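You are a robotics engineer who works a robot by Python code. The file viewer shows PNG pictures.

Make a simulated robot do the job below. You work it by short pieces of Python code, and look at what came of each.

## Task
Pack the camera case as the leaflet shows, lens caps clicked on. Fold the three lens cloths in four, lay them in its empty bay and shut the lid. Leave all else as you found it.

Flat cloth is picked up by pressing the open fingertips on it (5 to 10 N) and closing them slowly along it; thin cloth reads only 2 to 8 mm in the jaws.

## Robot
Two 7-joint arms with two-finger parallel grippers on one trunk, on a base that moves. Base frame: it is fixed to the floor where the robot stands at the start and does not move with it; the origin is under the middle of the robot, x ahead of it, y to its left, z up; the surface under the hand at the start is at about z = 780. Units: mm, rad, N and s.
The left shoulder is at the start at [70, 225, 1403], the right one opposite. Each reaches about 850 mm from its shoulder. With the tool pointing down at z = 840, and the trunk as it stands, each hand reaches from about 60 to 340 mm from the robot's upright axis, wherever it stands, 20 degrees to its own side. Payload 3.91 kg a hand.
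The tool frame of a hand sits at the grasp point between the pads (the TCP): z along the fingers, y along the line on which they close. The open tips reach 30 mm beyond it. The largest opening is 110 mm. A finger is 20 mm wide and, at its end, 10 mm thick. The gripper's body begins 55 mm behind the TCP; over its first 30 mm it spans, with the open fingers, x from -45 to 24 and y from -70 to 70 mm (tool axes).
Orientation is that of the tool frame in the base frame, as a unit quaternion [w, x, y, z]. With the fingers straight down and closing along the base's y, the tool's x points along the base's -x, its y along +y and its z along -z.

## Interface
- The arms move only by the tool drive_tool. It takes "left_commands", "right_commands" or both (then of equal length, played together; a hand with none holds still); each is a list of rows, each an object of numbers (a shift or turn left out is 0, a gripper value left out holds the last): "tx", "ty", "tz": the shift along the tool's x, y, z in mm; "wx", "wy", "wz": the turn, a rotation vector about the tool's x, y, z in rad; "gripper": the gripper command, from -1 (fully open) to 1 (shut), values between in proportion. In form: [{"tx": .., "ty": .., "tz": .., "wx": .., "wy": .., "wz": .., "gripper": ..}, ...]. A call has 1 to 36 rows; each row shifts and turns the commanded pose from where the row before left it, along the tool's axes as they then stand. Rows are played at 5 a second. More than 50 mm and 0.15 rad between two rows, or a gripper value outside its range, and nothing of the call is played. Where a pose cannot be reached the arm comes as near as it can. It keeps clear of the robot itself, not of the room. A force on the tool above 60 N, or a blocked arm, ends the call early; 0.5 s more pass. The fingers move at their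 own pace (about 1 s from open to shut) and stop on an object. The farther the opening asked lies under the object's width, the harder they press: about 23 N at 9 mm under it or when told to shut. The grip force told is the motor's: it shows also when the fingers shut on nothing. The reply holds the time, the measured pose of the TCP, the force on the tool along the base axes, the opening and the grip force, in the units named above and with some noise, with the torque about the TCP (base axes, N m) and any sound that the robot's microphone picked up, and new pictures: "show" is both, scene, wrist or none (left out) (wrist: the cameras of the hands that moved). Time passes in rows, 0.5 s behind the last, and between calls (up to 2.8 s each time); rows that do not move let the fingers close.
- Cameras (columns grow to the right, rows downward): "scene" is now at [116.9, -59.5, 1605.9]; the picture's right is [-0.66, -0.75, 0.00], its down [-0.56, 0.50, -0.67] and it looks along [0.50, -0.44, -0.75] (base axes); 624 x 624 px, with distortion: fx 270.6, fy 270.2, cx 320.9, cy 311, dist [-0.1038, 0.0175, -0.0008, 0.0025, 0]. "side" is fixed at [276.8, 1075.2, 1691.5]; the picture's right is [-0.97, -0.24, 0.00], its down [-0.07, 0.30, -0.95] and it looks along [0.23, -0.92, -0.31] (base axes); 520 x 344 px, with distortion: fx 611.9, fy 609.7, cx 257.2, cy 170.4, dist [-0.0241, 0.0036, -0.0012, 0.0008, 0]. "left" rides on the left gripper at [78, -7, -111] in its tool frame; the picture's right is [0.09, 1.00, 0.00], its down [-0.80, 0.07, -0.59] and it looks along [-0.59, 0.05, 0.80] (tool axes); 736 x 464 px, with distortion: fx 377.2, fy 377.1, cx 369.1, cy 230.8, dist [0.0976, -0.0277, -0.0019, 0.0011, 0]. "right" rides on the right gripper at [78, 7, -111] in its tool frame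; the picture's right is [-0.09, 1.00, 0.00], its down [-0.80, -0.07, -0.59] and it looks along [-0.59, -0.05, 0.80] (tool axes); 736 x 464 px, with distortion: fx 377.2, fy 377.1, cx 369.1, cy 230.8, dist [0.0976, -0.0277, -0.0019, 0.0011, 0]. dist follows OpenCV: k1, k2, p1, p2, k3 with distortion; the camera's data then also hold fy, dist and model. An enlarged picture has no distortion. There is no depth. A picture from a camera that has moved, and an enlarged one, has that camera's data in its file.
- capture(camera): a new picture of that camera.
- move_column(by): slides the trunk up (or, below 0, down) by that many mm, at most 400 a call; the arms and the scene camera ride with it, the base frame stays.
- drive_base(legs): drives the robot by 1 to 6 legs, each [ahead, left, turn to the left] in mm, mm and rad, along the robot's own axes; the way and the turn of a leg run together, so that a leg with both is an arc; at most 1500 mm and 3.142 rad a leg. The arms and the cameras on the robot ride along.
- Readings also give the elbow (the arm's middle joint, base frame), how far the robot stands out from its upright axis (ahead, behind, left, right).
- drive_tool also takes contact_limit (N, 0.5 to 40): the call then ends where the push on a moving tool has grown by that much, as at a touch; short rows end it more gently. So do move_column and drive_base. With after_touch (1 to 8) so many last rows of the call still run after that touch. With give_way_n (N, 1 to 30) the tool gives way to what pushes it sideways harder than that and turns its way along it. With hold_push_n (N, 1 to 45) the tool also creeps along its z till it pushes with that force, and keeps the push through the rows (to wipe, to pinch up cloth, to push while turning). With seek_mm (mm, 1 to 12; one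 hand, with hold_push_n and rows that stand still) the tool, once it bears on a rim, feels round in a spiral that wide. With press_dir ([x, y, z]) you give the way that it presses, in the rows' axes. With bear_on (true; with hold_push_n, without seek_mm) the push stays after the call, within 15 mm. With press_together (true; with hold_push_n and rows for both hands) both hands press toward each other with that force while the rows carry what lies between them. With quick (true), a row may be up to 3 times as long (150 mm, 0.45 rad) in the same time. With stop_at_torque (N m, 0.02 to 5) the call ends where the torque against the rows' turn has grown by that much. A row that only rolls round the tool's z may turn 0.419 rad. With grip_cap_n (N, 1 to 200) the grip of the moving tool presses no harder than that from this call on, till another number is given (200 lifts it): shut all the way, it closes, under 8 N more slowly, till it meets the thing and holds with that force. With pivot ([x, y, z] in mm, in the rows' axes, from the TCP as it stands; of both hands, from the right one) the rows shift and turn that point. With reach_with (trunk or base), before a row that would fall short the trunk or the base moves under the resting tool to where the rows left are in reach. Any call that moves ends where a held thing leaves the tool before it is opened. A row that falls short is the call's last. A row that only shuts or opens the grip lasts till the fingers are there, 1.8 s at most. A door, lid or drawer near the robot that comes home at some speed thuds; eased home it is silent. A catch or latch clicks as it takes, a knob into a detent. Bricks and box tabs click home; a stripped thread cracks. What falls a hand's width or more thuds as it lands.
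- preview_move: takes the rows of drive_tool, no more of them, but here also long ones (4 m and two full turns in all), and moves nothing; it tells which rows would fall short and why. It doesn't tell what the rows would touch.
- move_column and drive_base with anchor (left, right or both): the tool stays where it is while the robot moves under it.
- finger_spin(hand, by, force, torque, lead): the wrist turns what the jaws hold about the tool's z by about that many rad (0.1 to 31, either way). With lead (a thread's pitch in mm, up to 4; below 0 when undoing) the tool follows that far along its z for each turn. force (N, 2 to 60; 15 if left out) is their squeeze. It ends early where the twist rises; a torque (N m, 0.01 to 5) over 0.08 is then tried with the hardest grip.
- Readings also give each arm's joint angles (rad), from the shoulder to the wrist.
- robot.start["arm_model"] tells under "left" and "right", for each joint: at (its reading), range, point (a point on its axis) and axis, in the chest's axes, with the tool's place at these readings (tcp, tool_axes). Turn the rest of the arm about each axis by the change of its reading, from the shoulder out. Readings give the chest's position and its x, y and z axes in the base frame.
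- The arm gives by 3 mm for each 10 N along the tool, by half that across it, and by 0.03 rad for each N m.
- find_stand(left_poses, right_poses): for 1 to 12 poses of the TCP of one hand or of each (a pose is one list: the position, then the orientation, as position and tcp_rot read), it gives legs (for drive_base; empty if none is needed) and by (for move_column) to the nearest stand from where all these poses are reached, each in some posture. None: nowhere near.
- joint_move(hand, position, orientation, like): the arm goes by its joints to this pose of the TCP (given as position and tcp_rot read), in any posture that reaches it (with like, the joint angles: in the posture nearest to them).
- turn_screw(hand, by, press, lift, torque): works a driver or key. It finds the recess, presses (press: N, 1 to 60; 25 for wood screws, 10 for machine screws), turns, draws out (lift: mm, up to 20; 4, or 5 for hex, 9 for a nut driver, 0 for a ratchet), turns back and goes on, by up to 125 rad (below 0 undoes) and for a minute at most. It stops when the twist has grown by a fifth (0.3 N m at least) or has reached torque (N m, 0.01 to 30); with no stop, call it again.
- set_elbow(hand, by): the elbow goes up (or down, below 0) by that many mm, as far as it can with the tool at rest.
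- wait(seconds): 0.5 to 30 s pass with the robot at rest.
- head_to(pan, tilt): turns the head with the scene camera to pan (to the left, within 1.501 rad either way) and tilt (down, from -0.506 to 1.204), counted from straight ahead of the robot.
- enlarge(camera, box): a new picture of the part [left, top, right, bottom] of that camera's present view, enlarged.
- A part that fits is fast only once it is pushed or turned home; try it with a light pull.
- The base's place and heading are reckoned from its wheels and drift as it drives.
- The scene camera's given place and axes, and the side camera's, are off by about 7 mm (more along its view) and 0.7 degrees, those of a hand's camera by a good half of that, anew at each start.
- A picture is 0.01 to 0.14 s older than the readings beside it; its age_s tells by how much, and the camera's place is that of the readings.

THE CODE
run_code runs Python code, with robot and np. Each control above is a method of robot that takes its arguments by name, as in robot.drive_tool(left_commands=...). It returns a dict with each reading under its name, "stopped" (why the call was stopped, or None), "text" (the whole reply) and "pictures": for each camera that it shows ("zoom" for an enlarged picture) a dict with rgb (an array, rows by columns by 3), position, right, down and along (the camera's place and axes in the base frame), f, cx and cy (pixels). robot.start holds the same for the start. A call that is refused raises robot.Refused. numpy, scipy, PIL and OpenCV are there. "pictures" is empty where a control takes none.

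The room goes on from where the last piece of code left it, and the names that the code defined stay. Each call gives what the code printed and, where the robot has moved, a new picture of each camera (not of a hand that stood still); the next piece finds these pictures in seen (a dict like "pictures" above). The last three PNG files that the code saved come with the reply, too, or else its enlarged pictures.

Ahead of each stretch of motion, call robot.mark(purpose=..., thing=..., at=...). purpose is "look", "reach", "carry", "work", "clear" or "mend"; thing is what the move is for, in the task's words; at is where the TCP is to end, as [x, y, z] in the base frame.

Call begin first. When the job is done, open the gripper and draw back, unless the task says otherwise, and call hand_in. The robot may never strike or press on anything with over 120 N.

Request:
begin()

```text
The code runs in /workdir/runs/start0.
t: 0.0
left_position: [371.4, -56.1, 1051.9]
left_tcp_rot: [-0.001, 0.0, 1.0, 0.0]
left_force: [0.0, 0.0, 0.0]
left_torque: [0.0, 0.0, 0.0]
left_grip_width: 109.9
left_gripper_force: 0.0
left_joint angles: [0.15, -0.101, -0.773, 1.822, 0.079, -2.0, 0.707]
left_elbow: [129.0, 181.0, 1111.0]
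right_position: [308.3, -408.9, 1121.5]
right_tcp_rot: [-0.001, 0.0, 1.0, 0.001]
right_force: [0.0, 0.0, 0.0]
right_torque: [0.0, 0.0, 0.0]
right_grip_width: 109.9
right_gripper_force: 0.0
right_joint angles: [0.086, 2.066, -0.461, 2.262, -0.986, 0.166, 2.173]
right_elbow: [76.0, -493.0, 1539.0]
trunk travel left (down, up): [-898.0, 42.0]
robot x, y, heading: [0.8, 0.3, -0.001]
stands out: [420.0, 260.0, 280.0, 570.0]
chest position: [3.5, -3.1, 1402.7]
chest axes: [[1.0, 0.0, -0.0025], [0.0, 1.0, 0.0022], [0.0025, -0.0022, 1.0]]
head pan, tilt: [-0.726, 0.84]
at 0 s; pictures: scene, right, left, side
```

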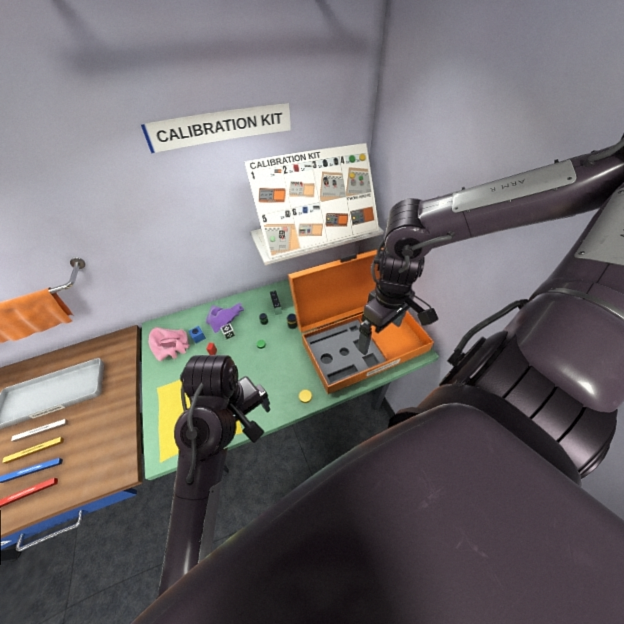

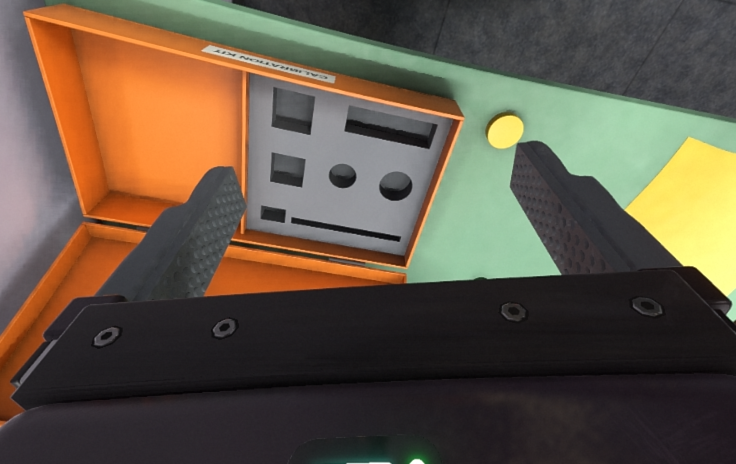

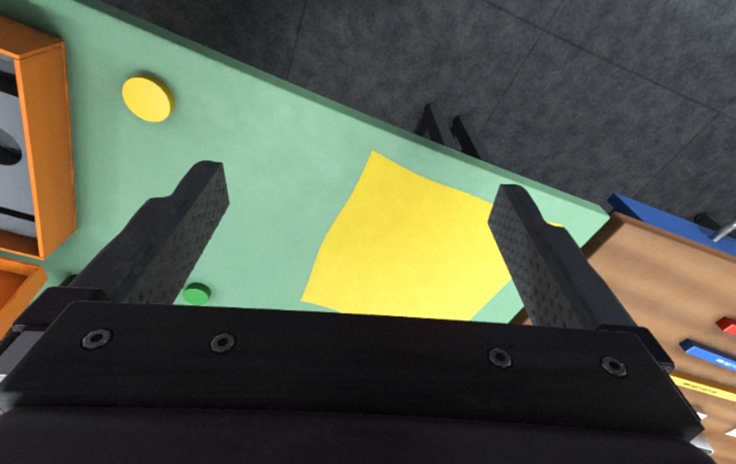

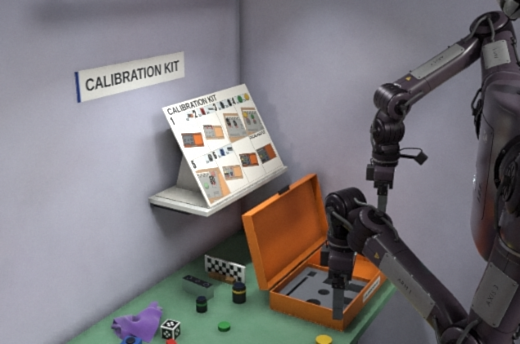

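```python
from PIL import Image
import json
print(robot.start.keys())
print(robot.start['arm_model'])
def zoom(cam, box, name=None):
    r = robot.enlarge(camera=cam, box=box)
    p = r['pictures']['zoom']
    if name: Image.fromarray(p['rgb']).save(name)
    return p
z1=zoom('scene',[240,135,390,270],'a.png')
z2=zoom('side',[155,78,300,213],'b.png')
z3=zoom('scene',[135,270,335,430],'c.png')
print({k:(v if k!='rgb' else v.shape) for k,v in z1.items()})
```

```text
dict_keys(['stopped', 'text', 't', 'left_position', 'left_tcp_rot', 'left_force', 'left_torque', 'left_grip_width', 'left_gripper_force', 'left_joint angles', 'left_elbow', 'right_position', 'right_tcp_rot', 'right_force', 'right_torque', 'right_grip_width', 'right_gripper_force', 'right_joint angles', 'right_elbow', 'trunk travel left (down, up)', 'robot x, y, heading', 'stands out', 'chest position', 'chest axes', 'head pan, tilt', 'pictures', 'arm_model'])
{'left': {'at': [0.1501, -0.10158, -0.77318, 1.82247, 0.07941, -1.99997, 0.70633], 'range': [[-1.15192, 2.96706], [-0.40143, 2.56563], [-2.56563, 2.56563], [0.03491, 2.51327], [-1.46608, 1.46608], [-2.00713, 2.00713], [-3.00197, 3.00197]], 'point': [[66.5, 158.1, 0.0], [66.5, 228.1, -0.1], [80.1, 218.8, -88.6], [125.8, 183.1, -291.5], [313.8, -6.7, -190.1], [365.5, -50.8, -158.5], [365.7, -51.0, -213.5]], 'axis': [[0.0, -1.0, 0.0022], [0.9884, 0.0003, 0.152], [-0.1512, 0.1035, 0.9831], [-0.7014, -0.712, -0.0329], [-0.3199, 0.2732, 0.9072], [-0.6487, -0.7611, 0.0005], [-0.0035, 0.0036, 1.0]], 'slides': [False, False, False, False, False, False, False], 'tcp': [366.2, -51.5, -348.5], 'tool_axes': [[-1.0, -0.0005, -0.0035], [-0.0005, 1.0, -0.0036], [0.0035, -0.0036, -1.0]]}, 'right': {'at': [0.08517, 2.06717, -0.46077, 2.26195, -0.98611, 0.16546, 2.17381],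 'range': [[-1.15192, 2.96706], [-0.40143, 2.56563], [-2.56563, 2.56563], [0.03491, 2.51327], [-1.46608, 1.46608], [-2.00713, 2.00713], [-3.00197, 3.00197]], 'point': [[66.5, -151.9, 0.7], [66.5, -221.9, 0.8], [62.8, -301.0, 43.7], [72.5, -489.6, 137.6], [294.7, -393.0, -13.8], [302.0, -403.4, -87.7], [302.2, -403.5, -142.7]], 'axis': [[0.0, -1.0, 0.0022], [-0.9962, -0.0002, -0.0876], [-0.0417, -0.8782, 0.4764], [0.3739, 0.4284, 0.8226], [0.5585, -0.8121, 0.1691], [0.8238, 0.5668, 0.0013], [0.0037, -0.003, -1.0]], 'slides': [False, False, False, False, False, False, False], 'tcp': [302.7, -403.9, -277.7], 'tool_axes': [[-1.0, 0.0003, -0.0037], [0.0003, 1.0, -0.003], [0.0037, -0.003, -1.0]]}}
{'position': array([ 116.9,  -59.5, 1605.9]), 'right': array([-0.6643, -0.7475,  0.    ]), 'down': array([-0.5578,  0.4957, -0.6657]), 'along': array([ 0.4976, -0.4422, -0.7463]), 'f': 1067.3, 'cx': 339.0, 'cy': 760.6, 'age_s': 0.025, 'rgb': (624, 624, 3)}
at 0 s; pictures: a.png, b.png, c.png
```

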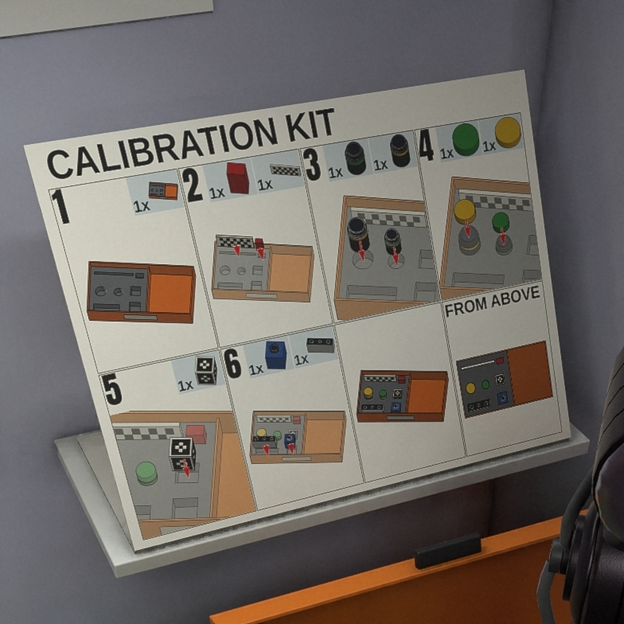

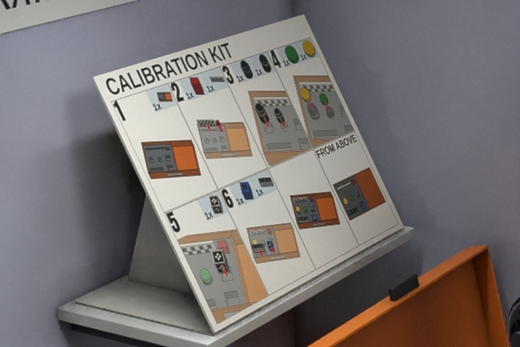

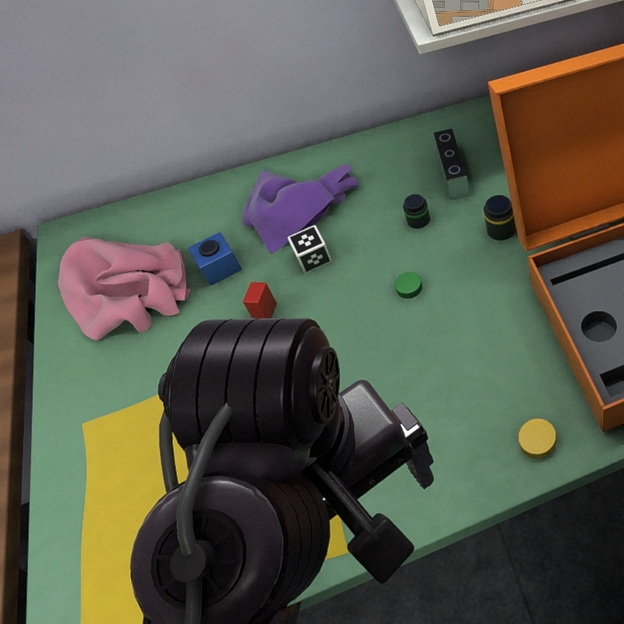

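```python
z=zoom('scene',[250,155,320,225],'a.png')
z=zoom('scene',[310,148,380,218],'b.png')
z=zoom('scene',[260,200,330,270],'c.png')
```

```text
at 0 s; pictures: a.png, b.png, c.png
```

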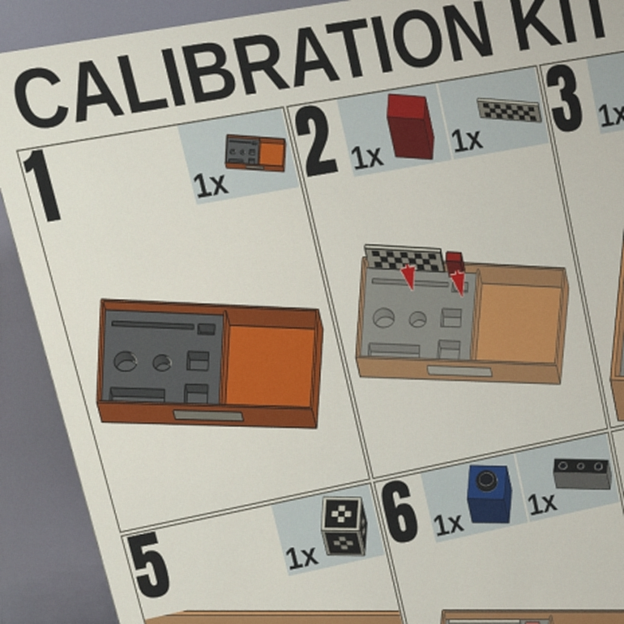

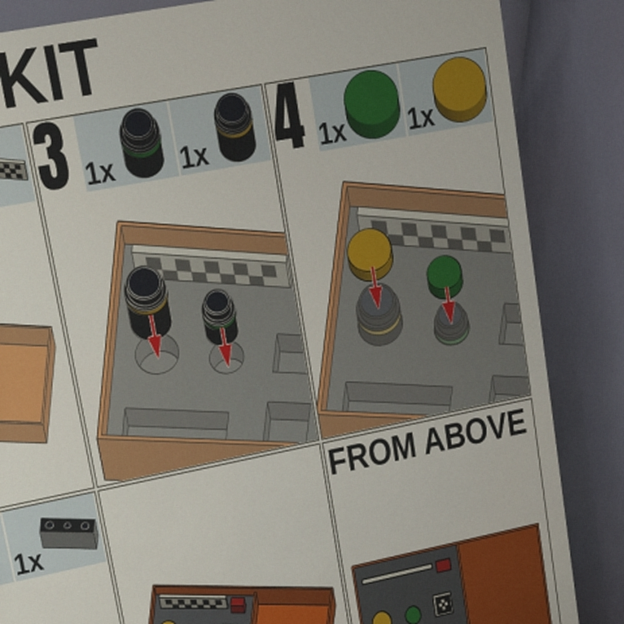

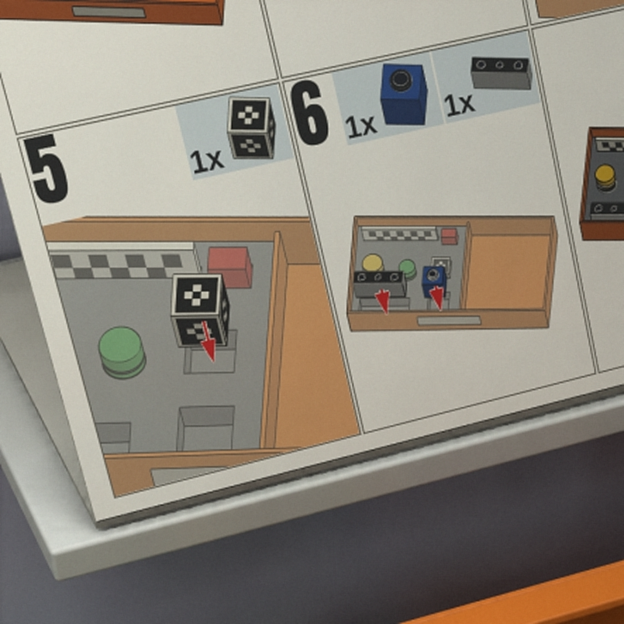

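```python
z=zoom('scene',[320,195,380,255],'a.png')
z=zoom('side',[100,240,260,344],'b.png')
z=zoom('side',[230,160,400,344],'c.png')
```

```text
at 0 s; pictures: a.png, b.png, c.png
```

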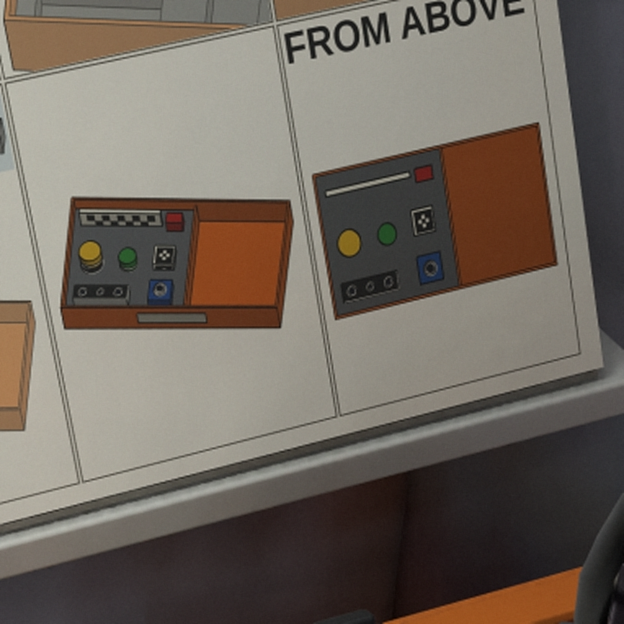

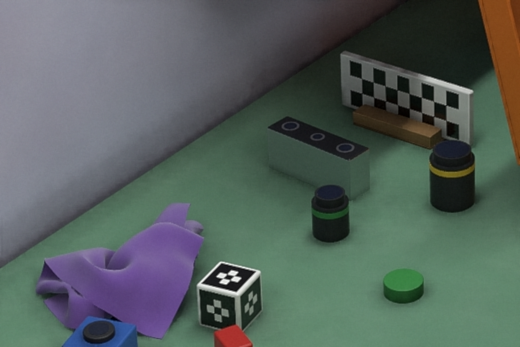

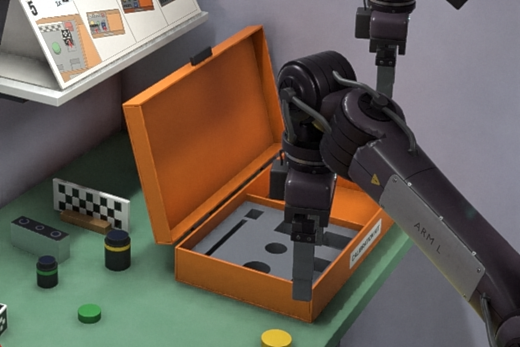

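```python
import cv2
from scipy.spatial.transform import Rotation as Rot
print({k:(v if k!='rgb' else v.shape) for k,v in robot.start['pictures']['scene'].items()})
print({k:(v if k!='rgb' else v.shape) for k,v in robot.start['pictures']['left'].items()})
def camK(p):
    fx=p['f']; fy=p.get('fy',fx)
    return np.array([[fx,0,p['cx']],[0,fy,p['cy']],[0,0,1.]]), np.array(p.get('dist',[0,0,0,0,0]),float)
def camR(p):
    R=np.array([p['right'],p['down'],p['along']],float)
    U,_,Vt=np.linalg.svd(R); return U@Vt
def ray(p,uv):
    K,D=camK(p)
    n=cv2.undistortPointsIter(np.array([[uv]],float),K,D,None,None,(3,100,1e-10))[0,0]
    d=camR(p).T@np.array([n[0],n[1],1.]); return np.array(p['position'],float), d/np.linalg.norm(d)
def bp(p,uv,z):
    o,d=ray(p,uv); return o+d*(z-o[2])/d[2]
def proj(p,P):
    P=np.atleast_2d(np.array(P,float)); K,D=camK(p)
    c=(P-np.array(p['position']))@camR(p).T
    x=c[:,0]/c[:,2]; y=c[:,1]/c[:,2]; r2=x*x+y*y
    k1,k2,p1,p2,k3=D
    s=1+k1*r2+k2*r2**2+k3*r2**3
    xd=x*s+2*p1*x*y+p2*(r2+2*x*x); yd=y*s+p1*(r2+2*y*y)+2*p2*x*y
    out=np.stack([K[0,0]*xd+K[0,2],K[1,1]*yd+K[1,2]],1)
    out[(c[:,2]<=0)|(r2>4)]=-1e4
    return out
def tri(*obs):
    A=np.zeros((3,3)); b=np.zeros(3); rs=[]
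    for p,uv in obs:
        o,d=ray(p,uv); M=np.eye(3)-np.outer(d,d); A+=M; b+=M@o; rs.append((o,M))
    X=np.linalg.solve(A,b)
    return X.round(1),[round(float(np.linalg.norm(M@(X-o))),1) for o,M in rs]
def ortho(p,z,xr,yr,s=1.5,grid=50,name=None):
    # picture: up = +x, left = +y
    xs=np.arange(xr[1],xr[0],-1/s); ys=np.arange(yr[1],yr[0],-1/s)
    X,Y=np.meshgrid(xs,ys,indexing='ij')
    uv=proj(p,np.stack([X.ravel(),Y.ravel(),np.full(X.size,z)],1)).astype(np.float32)
    im=cv2.remap(p['rgb'],uv[:,0].reshape(X.shape),uv[:,1].reshape(X.shape),cv2.INTER_CUBIC)
    im=np.ascontiguousarray(im)
    if grid:
        ov=im.copy()
        for x in np.arange(np.ceil(xr[0]/grid)*grid,xr[1],grid):
            r=int(round((xr[1]-x)*s)); cv2.line(ov,(0,r),(im.shape[1],r),(255,255,255),1)
        for y in np.arange(np.ceil(yr[0]/grid)*grid,yr[1],grid):
            c=int(round((yr[1]-y)*s)); cv2.line(ov,(c,0),(c,im.shape[0]),(255,255,255),1)
        im=cv2.addWeighted(ov,0.3,im,0.7,0)
        for x in np.arange(np.ceil(xr[0]/grid)*grid,xr[1],grid):
            r=int(round((xr[1]-x)*s)); cv2.putText(im,str(int(x)),(2,r-2),0,0.4,(0,255,255),1)
        for y in np.arange(np.ceil(yr[0]/grid)*grid,yr[1],grid):
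            c=int(round((yr[1]-y)*s)); cv2.putText(im,str(int(y)),(c+2,12),0,0.4,(0,255,255),1)
    if name: Image.fromarray(im).save(name)
    return im
zs=zoom('scene',[125,200,455,530])
ortho(zs,780,(100,850),(-850,250),1.1,50,'a.png')
sd=zoom('side',[100,240,260,344]); sc=zoom('scene',[135,270,335,430])
print('green cap top',tri((sd,(404,280)),(sc,(409,283))))
print('cube top',tri((sd,(229,276)),(sc,(307,241))))
print('blue lens',tri((sd,(99,329)),(sc,(209,247))))
print('bar mid',tri((sd,(317,136)),(sc,(449,153))))
print('lens y',tri((sd,(453,149)),(sc,(497,204))))
print('lens g',tri((sd,(331,192)),(sc,(414,201))))
```

```text
{'position': array([ 116.9,  -59.5, 1605.9]), 'right': array([-0.6643, -0.7475,  0.    ]), 'down': array([-0.5578,  0.4957, -0.6657]), 'along': array([ 0.4976, -0.4422, -0.7463]), 'f': 270.6, 'cx': 320.9, 'cy': 311.0, 'fy': 270.2, 'dist': array([-0.1038,  0.0175, -0.0008,  0.0025,  0.    ]), 'model': 'radial', 'age_s': 0.025, 'rgb': (624, 624, 3)}
{'position': array([ 293.8,  -63.2, 1163.7]), 'right': array([-0.0889,  0.9961,  0.0013]), 'down': array([0.8015, 0.0707, 0.5938]), 'along': array([ 0.5913,  0.0538, -0.8046]), 'f': 377.2, 'cx': 369.1, 'cy': 230.8, 'fy': 377.1, 'dist': array([ 0.0976, -0.0277, -0.0019,  0.0011,  0.    ]), 'model': 'radial', 'age_s': 0.039, 'rgb': (464, 736, 3)}
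green cap top (array([ 691.8, -273.7,  793.5]), [6.5, 6.5])
cube top (array([ 816.1, -205.8,  819.2]), [7.2, 7.2])
blue lens (array([ 883.2, -107.5,  824.4]), [5.8, 5.8])
bar mid (array([ 819.4, -429.6,  825.7]), [7.4, 7.4])
lens y (array([ 689.2, -416. ,  838.2]), [6.2, 6.2])
lens g (array([ 777.7, -343.8,  823.4]), [6.5, 6.5])
at 0 s; pictures: a.png
```

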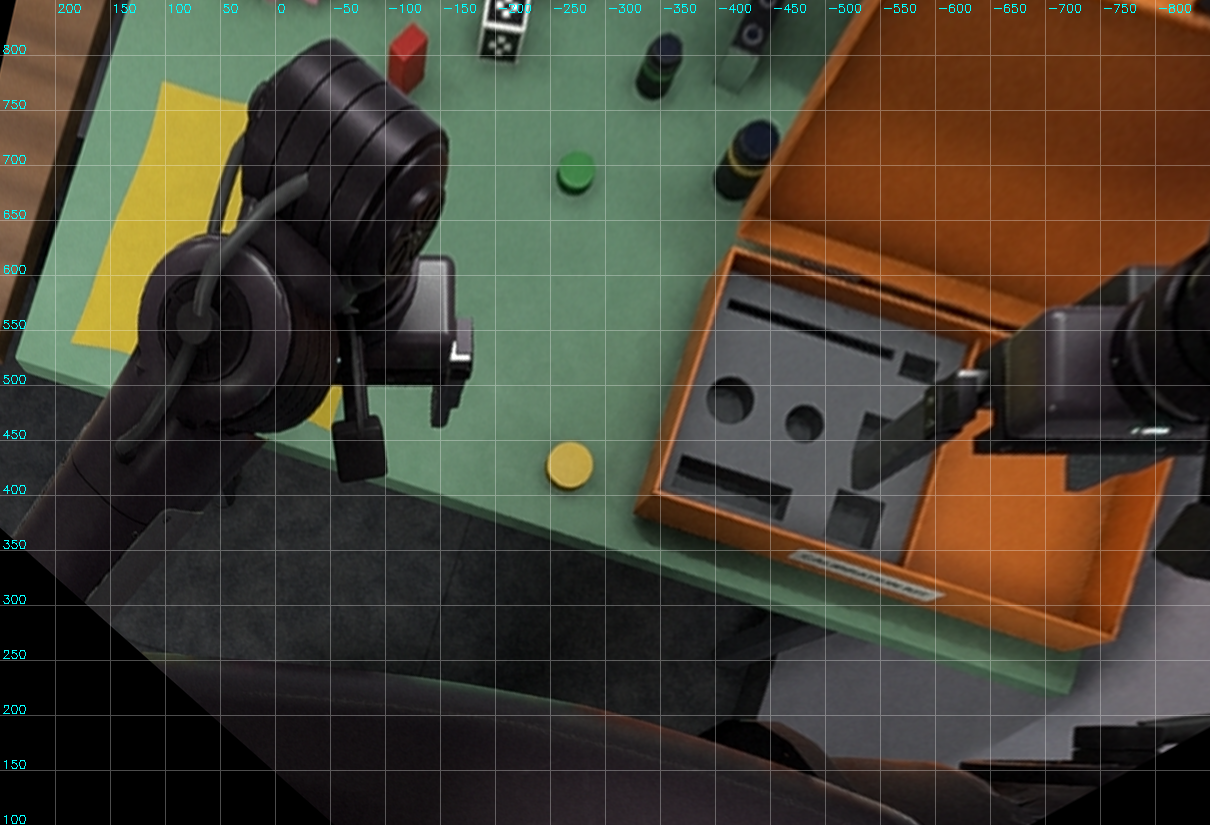

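```python
S0=robot.start['pictures']['scene']; SD0=robot.start['pictures']['side']; L0=robot.start['pictures']['left']; R0=robot.start['pictures']['right']
for uv in [(146,479),(437,360),(142,323),(290,281)]:
    print(uv,bp(S0,uv,780).round())
for uv in [(388,417),(415,407),(438,386)]:
    print('floor',uv,bp(S0,uv,0).round())
print('left cam edge',[bp(L0,uv,780).round() for uv in [(120,8),(604,212),(373,151),(302,300),(148,97),(196,293)]])
print('right cam',[bp(R0,uv,780).round() for uv in [(240,14),(730,122),(505,131),(688,138)]])
ortho(zoom('scene',[0,150,460,610]),780,(100,1150),(-900,800),0.75,100,'a.png')
z=zoom('scene',[340,280,500,440],'b.png')
z=zoom('right',[220,50,480,290],'c.png')
```

```text
(146, 479) [522. 236. 780.]
(437, 360) [ 215. -703.  780.]
(142, 323) [1109.   49.  780.]
(290, 281) [ 898. -565.  780.]
floor (388, 417) [ 284. -745.    0.]
floor (415, 407) [ 211. -916.    0.]
floor (438, 386) [  192. -1144.     0.]
left cam edge [array([ 361., -269.,  780.]), array([524., 237., 780.]), array([468., -43., 780.]), array([ 709., -124.,  780.]), array([ 434., -266.,  780.]), array([ 706., -271.,  780.])]
right cam [array([ 277., -538.,  780.]), array([443.,   1., 780.]), array([ 425., -252.,  780.]), array([458., -37., 780.])]
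at 0 s; pictures: a.png, b.png, c.png
```

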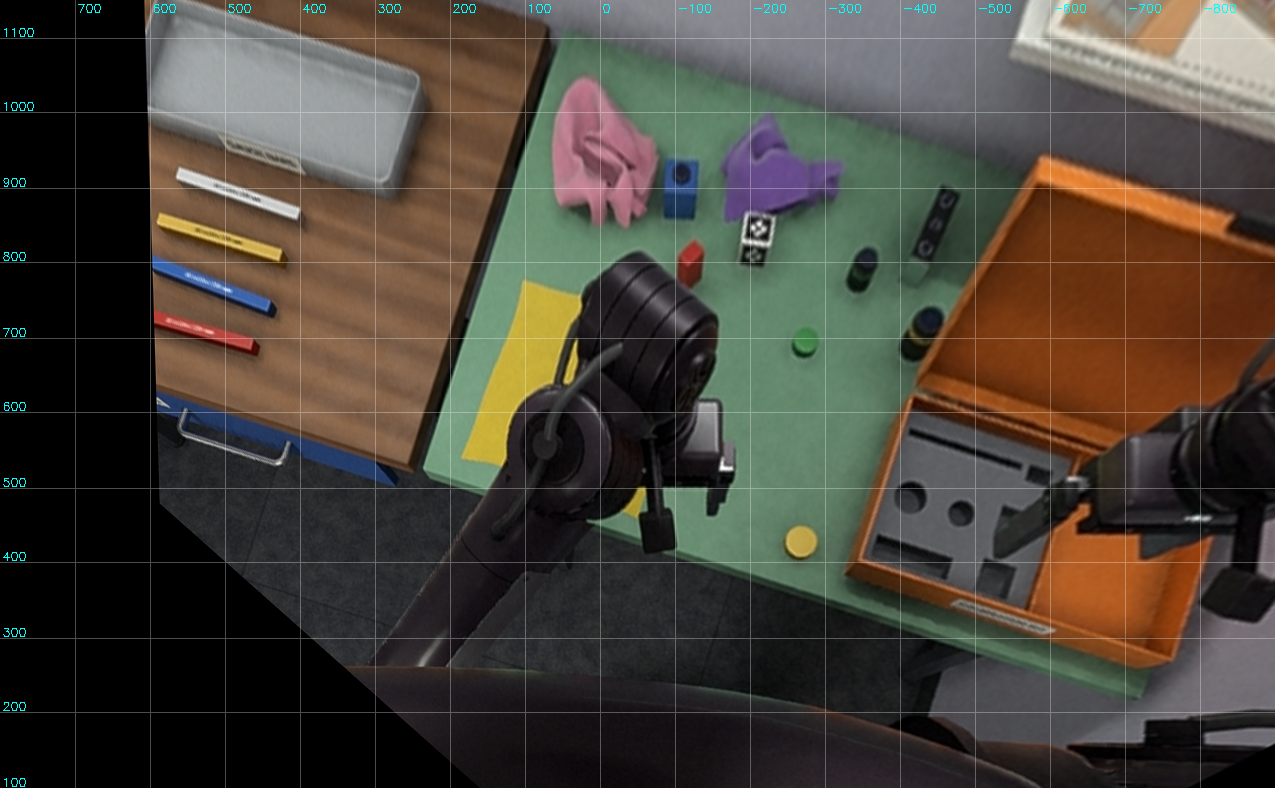

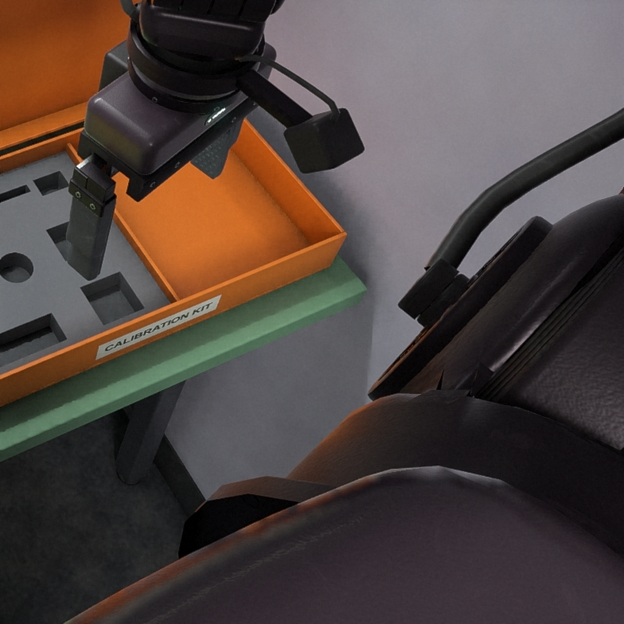

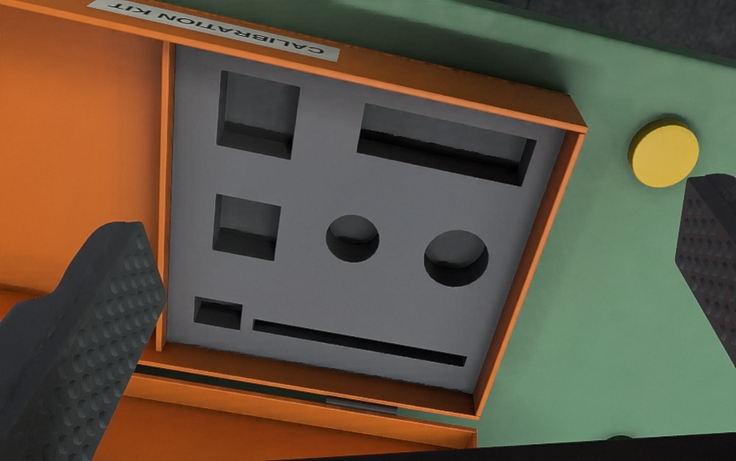

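```python
TH=-0.31
Uv=np.array([np.cos(TH),np.sin(TH),0]); Vv=np.array([-np.sin(TH),np.cos(TH),0]); Zv=np.array([0,0,1.])
RT=np.stack([Uv,Vv,Zv],1)
def T(P): return (np.array(P,float)@RT).round(1)     # base -> table axes
def W(u,v,z): return RT@np.array([u,v,z],float)
A=zoom('scene',[240,190,400,350],'a.png')
B=zoom('side',[140,150,340,300],'b.png')
C=zoom('side',[360,0,520,344],'c.png')
```

```text
at 0 s; pictures: a.png, b.png, c.png
```

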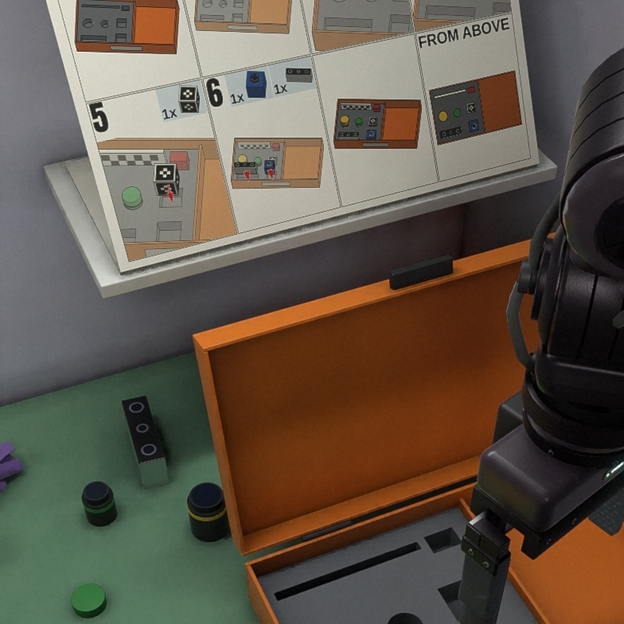

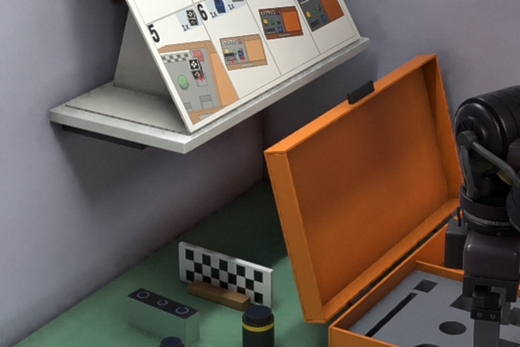

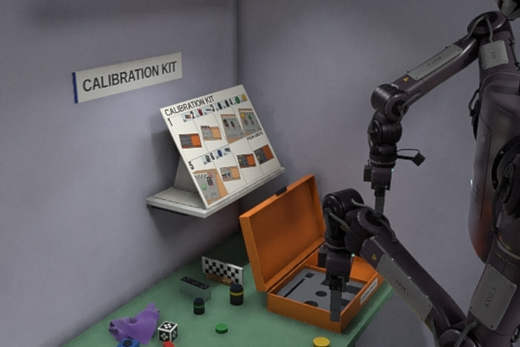

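```python
def tt(name,*obs):
    X,r=tri(*obs); print(name,T(X),r); return X
tt('shelf front left',(A,(102,287)),(B,(186,141)))
tt('shelf back left',(A,(44,165)),(B,(50,111)))
tt('shelf front right',(A,(556,165)),(B,(369,38)))
tt('lid top left outer',(A,(193,334)),(B,(265,150)))
tt('lid top left inner',(A,(208,350)),(B,(286,154)))
tt('lid hinge left',(A,(243,553)),(B,(326,320)))
tt('case back left top',(A,(247,563)),(B,(330,329)))
tt('latch',(A,(421,270)),(B,(360,91)))
tt('red pocket',(A,(442,539)),(B,(425,286)))
tt('big hole',(R0,(396,186)),(B,(452,327)))
for nm,uv in dict(pl_tl=(180,241),pl_tr=(272,269),pl_bl=(181,284),pl_br=(270,311),stand_l=(188,292),stand_r=(243,311)).items():
    print(nm,[T(bp(B,uv,z)) for z in (780,790,835,840)])
M=robot.start['arm_model']
def rotv(v): return Rot.from_rotvec(v).as_matrix()
def fk(hand,q,full=False):
    m=M[hand]; R=np.eye(3); t=np.zeros(3); pts=[]; axs=[]
    for i in range(7):
        a=np.array(m['axis'][i],float); a/=np.linalg.norm(a); p=np.array(m['point'][i],float)
        pts.append(R@p+t); axs.append(R@a)
        Ri=rotv(a*(q[i]-m['at'][i])); t=R@(p-Ri@p)+t; R=R@Ri
    P=R@np.array(m['tcp'])+t; Rt=R@np.array(m['tool_axes']).T
    return (P,Rt,np.array(pts),np.array(axs)) if full else (P,Rt)
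print(fk('left',M['left']['at']))
print(fk('left',[0]*7,True)[2].round(),fk('left',[0]*7)[0].round())
print(fk('right',[0]*7,True)[2].round(),fk('right',[0]*7)[0].round())
def Rdown(yaw):  # yaw: base heading of the hand; camera behind (towards the robot) looking ahead
    return rotv([0,0,yaw])@np.array([[-1,0,0],[0,1,0],[0,0,-1.]])
def quat(R):
    x,y,z,w=Rot.from_matrix(R).as_quat(); return [float(w),float(x),float(y),float(z)]
def qR(q): return Rot.from_quat([q[1],q[2],q[3],q[0]]).as_matrix()
for pts in [[(787,131,810),(660,-390,830)],[(900,-280,830),(660,-300,830)],[(950,60,790),(900,290,790)]]:
    r=robot.find_stand(left_poses=[list(map(float,W(*p)))+quat(Rdown(TH)) for p in pts]); print(r['text'])
```

```text
shelf front left [ 851.1 -136.7 1064.3] [7.8, 7.8]
shelf back left [1064.9 -138.7 1060. ] [6.6, 6.6]
shelf front right [ 856.6 -595.8 1065.4] [8.5, 8.5]
lid top left outer [ 775.5 -191.3 1050.9] [7.0, 7.0]
lid top left inner [ 749.6 -195.7 1051. ] [5.8, 5.8]
lid hinge left [ 690.1 -191.5  850.7] [5.7, 5.7]
case back left top [ 685.7 -193.2  839.2] [5.4, 5.4]
latch [ 760.6 -396.5 1064.7] [7.4, 7.4]
red pocket [ 650.5 -381.6  821.3] [6.9, 6.9]
big hole [ 545.3 -236.6  862.9] [5.0, 5.0]
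pl_tl [array([1063.2, -395.3,  780. ]), array([1050.8, -378.8,  790. ]), array([ 995.2, -304.5,  835. ]), array([ 989. , -296.3,  840. ])]
pl_tr [array([ 900.1, -390.7,  780. ]), array([ 889.5, -374.2,  790. ]), array([ 841.9, -300.2,  835. ]), array([ 836.6, -292. ,  840. ])]
pl_bl [array([ 982.8, -287.4,  780. ]), array([ 971.3, -272.1,  790. ]), array([ 919.6, -203.2,  835. ]), array([ 913.9, -195.6,  840. ])]
pl_br [array([ 837.3, -287.5,  780. ]), array([ 827.4, -272.2,  790. ]), array([ 782.9, -203.3,  835. ]), array([ 777.9, -195.6,  840. ])]
stand_l [array([ 961. , -273.7,  780. ]), array([ 949.7, -258.5,  790. ]), array([ 899.1, -190.3,  835. ]), array([ 893.5, -182.7,  840. ])]
stand_r [array([ 867.8, -268.8,  780. ]), array([ 857.6, -253.7,  790. ]), array([ 811.5, -185.7,  835. ]), array([ 806.4, -178.1,  840. ])]
(array([ 366.2,  -51.5, -348.5]), array([[-1.0e+00, -5.0e-04,  3.5e-03],
       [-5.0e-04,  1.0e+00, -3.6e-03],
       [-3.5e-03, -3.6e-03, -1.0e+00]]))
[[  66.  158.    0.]
 [  67.  228.   -0.]
 [  67.  228.  -90.]
 [  87.  227. -300.]
 [  68.  227. -585.]
 [  68.  227. -660.]
 [  68.  227. -715.]] [  69.  226. -850.]
[[  66. -152.    1.]
 [  66. -222.    1.]
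 [  67. -222.  -89.]
 [  87. -223. -299.]
 [  68. -223. -584.]
 [  68. -223. -659.]
 [  68. -224. -714.]] [  69. -224. -849.]
legs: [[150.0, -300.0, 0.0], [0.0, 0.0, -0.262]]
by: -300.0
legs: [[300.0, -375.0, 0.0], [0.0, 0.0, -0.524]]
by: -100.0
legs: [[375.0, -300.0, 0.0], [0.0, 0.0, -0.262]]
by: -200.0
at 0 s; pictures: scene, side
```

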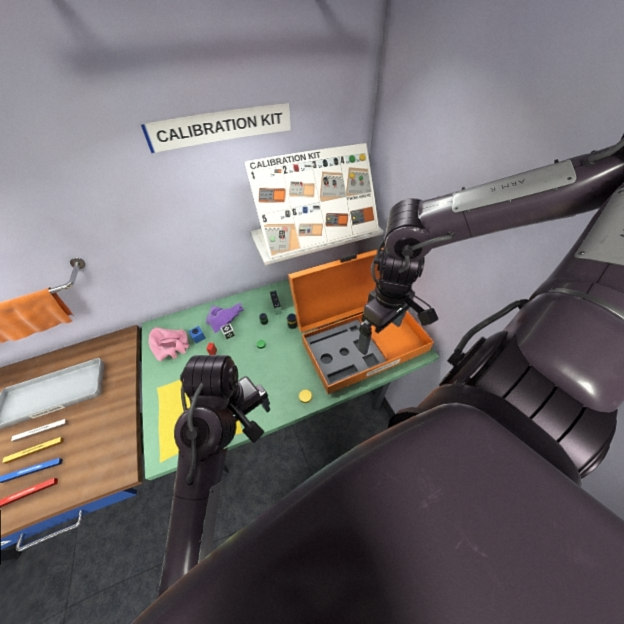

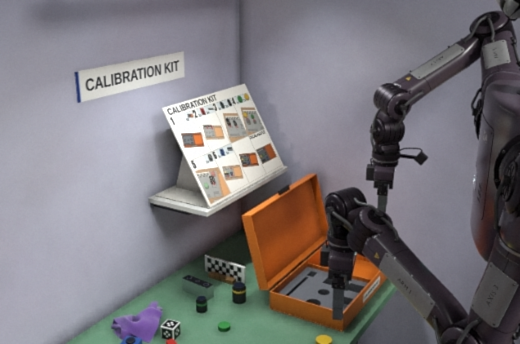

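```python
keep={}
keep['S0_case']=zoom('scene',[295,295,445,400])
keep['S0_parts']=zoom('scene',[185,280,305,380])
keep['S0_cloth']=zoom('scene',[140,285,250,375])
keep['R0_foam']=zoom('right',[225,55,475,285])
keep['L0_cap']=zoom('left',[0,20,260,330])
keep['SD_plate']=zoom('side',[175,240,262,310],'a.png')
print('torso front',[ (lambda o,d:(o+d*(0-o[1])/d[1]).round())(*ray(SD0,uv)) for uv in [(478,130),(472,180),(473,230),(482,255),(490,300)]])
robot.mark(purpose='look',thing='the floor room under the table',at=[371,-56,1052])
r=robot.head_to(pan=-0.1,tilt=1.1); print(r['text'])
S1=r['pictures']['scene']
```

```text
torso front [array([ 151.,    0., 1433.]), array([ 151.,    0., 1342.]), array([ 139.,    0., 1247.]), array([ 119.,    0., 1200.]), array([  94.,    0., 1110.])]
t: 1.4
left_position: [371.0, -56.0, 1052.2]
left_tcp_rot: [-0.001, 0.0, 1.0, 0.001]
left_force: [-0.7, 0.1, 0.1]
left_torque: [-0.02, -0.07, 0.02]
left_grip_width: 109.9
left_gripper_force: 0.0
left_joint angles: [0.15, -0.101, -0.773, 1.824, 0.079, -2.002, 0.707]
left_elbow: [129.0, 181.0, 1111.0]
right_position: [308.2, -408.7, 1121.5]
right_tcp_rot: [-0.001, 0.0, 1.0, 0.001]
right_force: [-0.1, 0.0, 0.2]
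right_torque: [0.02, 0.0, -0.01]
right_grip_width: 109.9
right_gripper_force: 0.1
right_joint angles: [0.086, 2.066, -0.461, 2.262, -0.986, 0.168, 2.173]
right_elbow: [76.0, -493.0, 1539.0]
trunk travel left (down, up): [-898.0, 42.0]
robot x, y, heading: [0.8, 0.3, -0.001]
stands out: [420.0, 260.0, 280.0, 570.0]
chest position: [3.5, -3.1, 1402.7]
chest axes: [[1.0, 0.0, -0.0025], [0.0, 1.0, 0.0022], [0.0025, -0.0022, 1.0]]
head pan, tilt: [-0.098, 1.098]
at 1 s; pictures: scene, side, a.png
```

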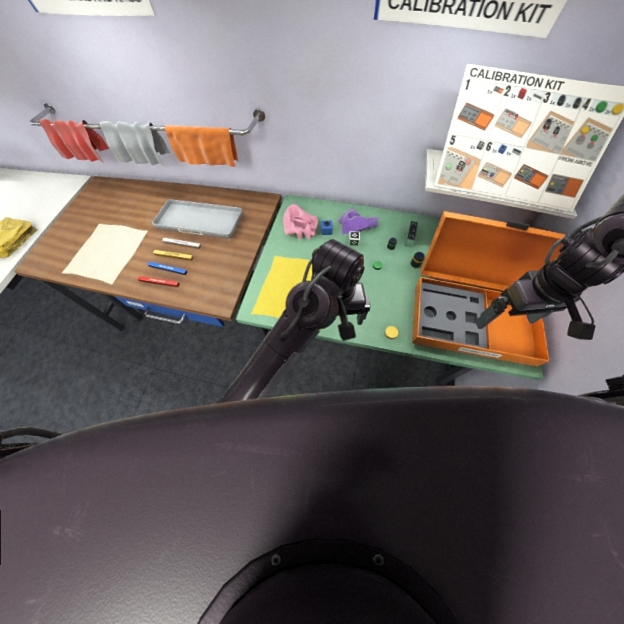

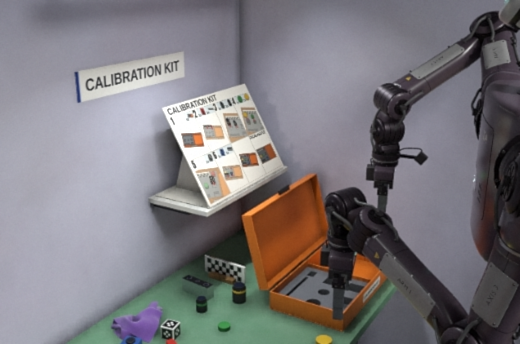

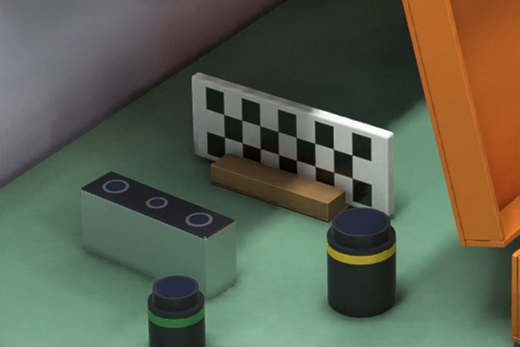

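```python
Z1=zoom('side',[330,60,480,240],'a.png')
Z2=zoom('side',[300,170,450,340],'b.png')
Z3=zoom('scene',[400,170,624,394],'c.png')
print('legs',[T(bp(L0,uv,0)) for uv in [(430,105),(458,118)]], T(bp(S0,(373,403),0)), T(bp(S0,(388,417),0)))
```

```text
legs [array([579.8, 350.4,   0. ]), array([582.1, 449.7,   0. ])] [ 612.4 -585.6    0. ] [ 498.1 -622.4    0. ]
at 1 s; pictures: a.png, b.png, c.png
```

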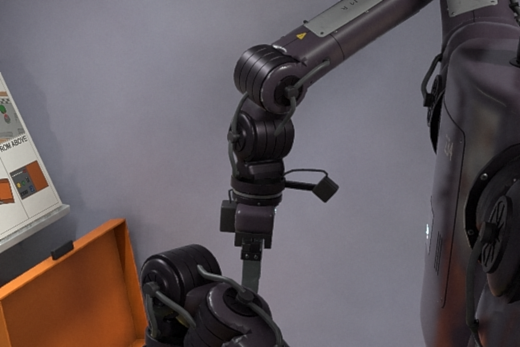

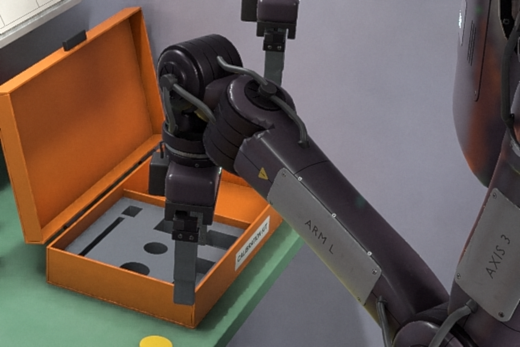

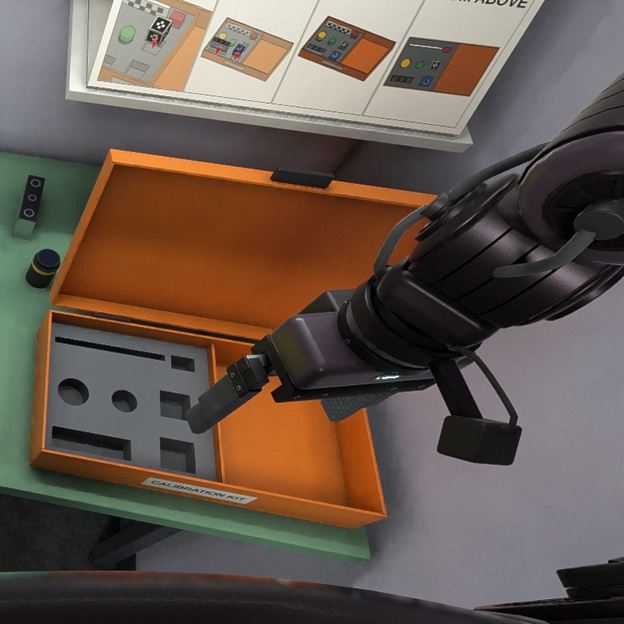

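```python
from scipy.optimize import least_squares, minimize
LO=np.array(M['left']['range'])[:,0]; HI=np.array(M['left']['range'])[:,1]
def Rz(a): return rotv([0,0,a])
# fast fk
_AX={h:np.array([np.array(a)/np.linalg.norm(a) for a in M[h]['axis']]) for h in M}
_PT={h:np.array(M[h]['point'],float) for h in M}
_KK={h:[np.array([[0,-a[2],a[1]],[a[2],0,-a[0]],[-a[1],a[0],0]]) for a in _AX[h]] for h in M}
_K2={h:[k@k for k in _KK[h]] for h in M}
I3=np.eye(3)
def fk(hand,q,full=False):
    m=M[hand]; R=I3; t=np.zeros(3); pts=np.empty((7,3)); axs=np.empty((7,3))
    for i in range(7):
        p=_PT[hand][i]; pts[i]=R@p+t; axs[i]=R@_AX[hand][i]; d=q[i]-m['at'][i]
        Ri=I3+np.sin(d)*_KK[hand][i]+(1-np.cos(d))*_K2[hand][i]; t=R@(p-Ri@p)+t; R=R@Ri
    P=R@np.array(m['tcp'])+t; Rt=R@np.array(m['tool_axes']).T
    return (P,Rt,pts,axs) if full else (P,Rt)
def box_sd(P,c,h,R=None):
    d=P-np.array(c,float)
    if R is not None: d=d@R
    q=np.abs(d)-np.array(h,float)
    return np.linalg.norm(np.maximum(q,0),axis=1)+np.minimum(q.max(1),0)
la=np.arctan2(60,201)
OBS={'shelf':((955,-366,1055),(105,230,11),None),
 'bracket':((1000,-175,1030),(60,15,15),None),
 'leaflet':((965,-366,1200),(10,220,165),rotv([0,0.5,0])),
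 'lid':((733,-397,947),(15,204,108),rotv([0,la,0])),
 'case':((575,-397,810),(114,204,30),None),
 'table':((740,-110,750),(315,495,30),None),
 'wall':((1157,0,1000),(100,2000,1000),None),
 'rwall':((500,-722,1000),(2000,100,1000),None),
 'lensy':((783,-186,810),(22,22,30),None),
 'bar':((911,-160,803),(48,14,23),None)}
def spheres(P,Rt,pts,axs,gw=40):
    S=[];
    for f in np.linspace(0,1,5): S.append((*(pts[1]*(1-f)+pts[3]*f),62))
    for f in np.linspace(0,1,6): S.append((*(pts[3]*(1-f)+pts[4]*f),50-12*f))
    for s in (-1,1):
        S.append((*(pts[4]+s*14*axs[4]),46)); S.append((*(pts[5]+s*14*axs[5]),46))
    for loc,r in [((0,0,-150),40),((0,0,-115),38),((78,0,-115),26),((50,0,-125),12),((-30,-15,-85),22),((-30,15,-85),22),((0,-45,-80),27),((0,45,-80),27)]:
        S.append((*(P+Rt@np.array(loc,float)),r))
    return np.array(S)
def clear(S,skip=()):
    return {k:float((box_sd(S[:,:3],*o)-S[:,3]).min()) for k,o in OBS.items() if k not in skip}
def arm_T(hand,q,st):
    # st=(u,v,heading in table axes,chest z); returns things in table axes
    P,Rt,pts,axs=fk(hand,q,True); Rb=Rz(st[2]); c=np.array([st[0],st[1],st[3]])+Rb@np.array([3,-3,0.])
    return Rb@P+c,Rb@Rt,pts@Rb.T+c,axs@Rb.T
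def Rtool(yaw,tilt=0,roll=0):
    # table axes. tilt>0: fingers point ahead (along the yaw heading); roll: extra turn about the tool z
    return Rz(yaw)@rotv([0,-tilt,0])@np.array([[-1,0,0],[0,1,0],[0,0,-1.]])@Rz(roll)
def ik_T(hand,P,R,st,q0,w=0.02):
    def f(q):
        p,r,_,_=arm_T(hand,q,st)
        return np.r_[(p-P),200*Rot.from_matrix(r@R.T).as_rotvec(),w*(q-q0)]
    s=least_squares(f,np.clip(q0,LO+0.03,HI-0.03),bounds=(LO+0.02,HI-0.02),max_nfev=60)
    return s.x,float(np.linalg.norm(s.fun[:6]))
rng=np.random.default_rng(0)
def search(roll,n=12,umax=270):
    out=[]
    for it in range(n):
        st=np.array([250,rng.uniform(-200,50),rng.uniform(-1.2,-0.3),rng.uniform(1050,1250)])
        x0=np.r_[rng.uniform(LO,HI)*0.5+np.array([0.5,0.3,0,0.6,0,0,0]),st[0]/300,st[1]/300,st[2],st[3]/300,0.7,950/300,0]
        def un(x): return x[:7],(x[7]*300,x[8]*300,x[9],x[10]*300),x[11],x[12]*300
        def eq(x):
            q,st,tl,gu=un(x); p,r,_,_=arm_T('left',q,st)
            return np.r_[(p-np.array([gu,-287,838]))/300,Rot.from_matrix(r@Rtool(0,tl,roll).T).as_rotvec()]
        def ineq(x):
            q,st,tl,gu=un(x); return (np.array(list(clear(spheres(*arm_T('left',q,st))).values()))-x[13]*100)/100
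        b=[(l+0.1,h-0.1) for l,h in zip(LO,HI)]+[(0,umax/300),(-250/300,200/300),(-1.6,0.3),(1080/300,1400/300),(0,0.85),(850/300,975/300),(-1,0.6)]
        try: s=minimize(lambda x:-x[13],x0,constraints=[dict(type='eq',fun=eq),dict(type='ineq',fun=ineq)],bounds=b,method='SLSQP',options=dict(maxiter=80))
        except Exception as e: continue
        if np.abs(eq(s.x)).max()<1e-2: out.append((round(s.x[13]*100,1),[np.round(a,2) for a in un(s.x)]))
    out.sort(key=lambda a:-a[0]); return out
import time
t0=time.time()
for roll in (0,np.pi):
    o=search(roll,6)
    for a in o[:3]: print(roll,a)
print(time.time()-t0)
```

```text
0 (np.float64(20.9), [array([ 0.39,  0.78, -0.02,  1.51, -0.52, -1.57,  1.63]), array([ 270.  ,   78.65,   -1.28, 1080.  ]), np.float64(0.82), np.float64(975.0)])
0 (np.float64(-26.4), [array([-0.13, -0.11,  0.61,  1.67,  0.54, -1.03,  0.04]), array([ 2.68890e+02, -1.60480e+02, -1.19000e+00,  1.35267e+03]), np.float64(0.47), np.float64(874.52)])
0 (np.float64(-29.7), [array([ 0.28,  0.44,  0.81,  0.9 , -0.15, -1.29,  0.45]), array([ 1.27370e+02, -1.64880e+02, -1.20000e+00,  1.35784e+03]), np.float64(0.12), np.float64(881.08)])
3.141592653589793 (np.float64(-3.0), [array([ 0.66,  1.95, -0.87,  1.98, -1.31, -0.13,  0.05]), array([ 270.  ,  -54.79,   -1.45, 1080.  ]), np.float64(0.33), np.float64(876.66)])
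3.141592653589793 (np.float64(-19.5), [array([ 2.33,  1.05,  2.47,  0.82, -0.06,  0.76,  0.02]), array([  24.8 , -250.  ,   -1.25, 1080.  ]), np.float64(0.34), np.float64(939.54)])
3.141592653589793 (np.float64(-40.5), [array([-0.2 ,  0.25,  0.5 ,  2.02,  1.1 , -1.19,  2.9 ]), array([ 183.46, -136.98,   -1.3 , 1133.74]), np.float64(0.85), np.float64(857.82)])
7.911402225494385
at 1 s; pictures: none, as the robot has not moved
```

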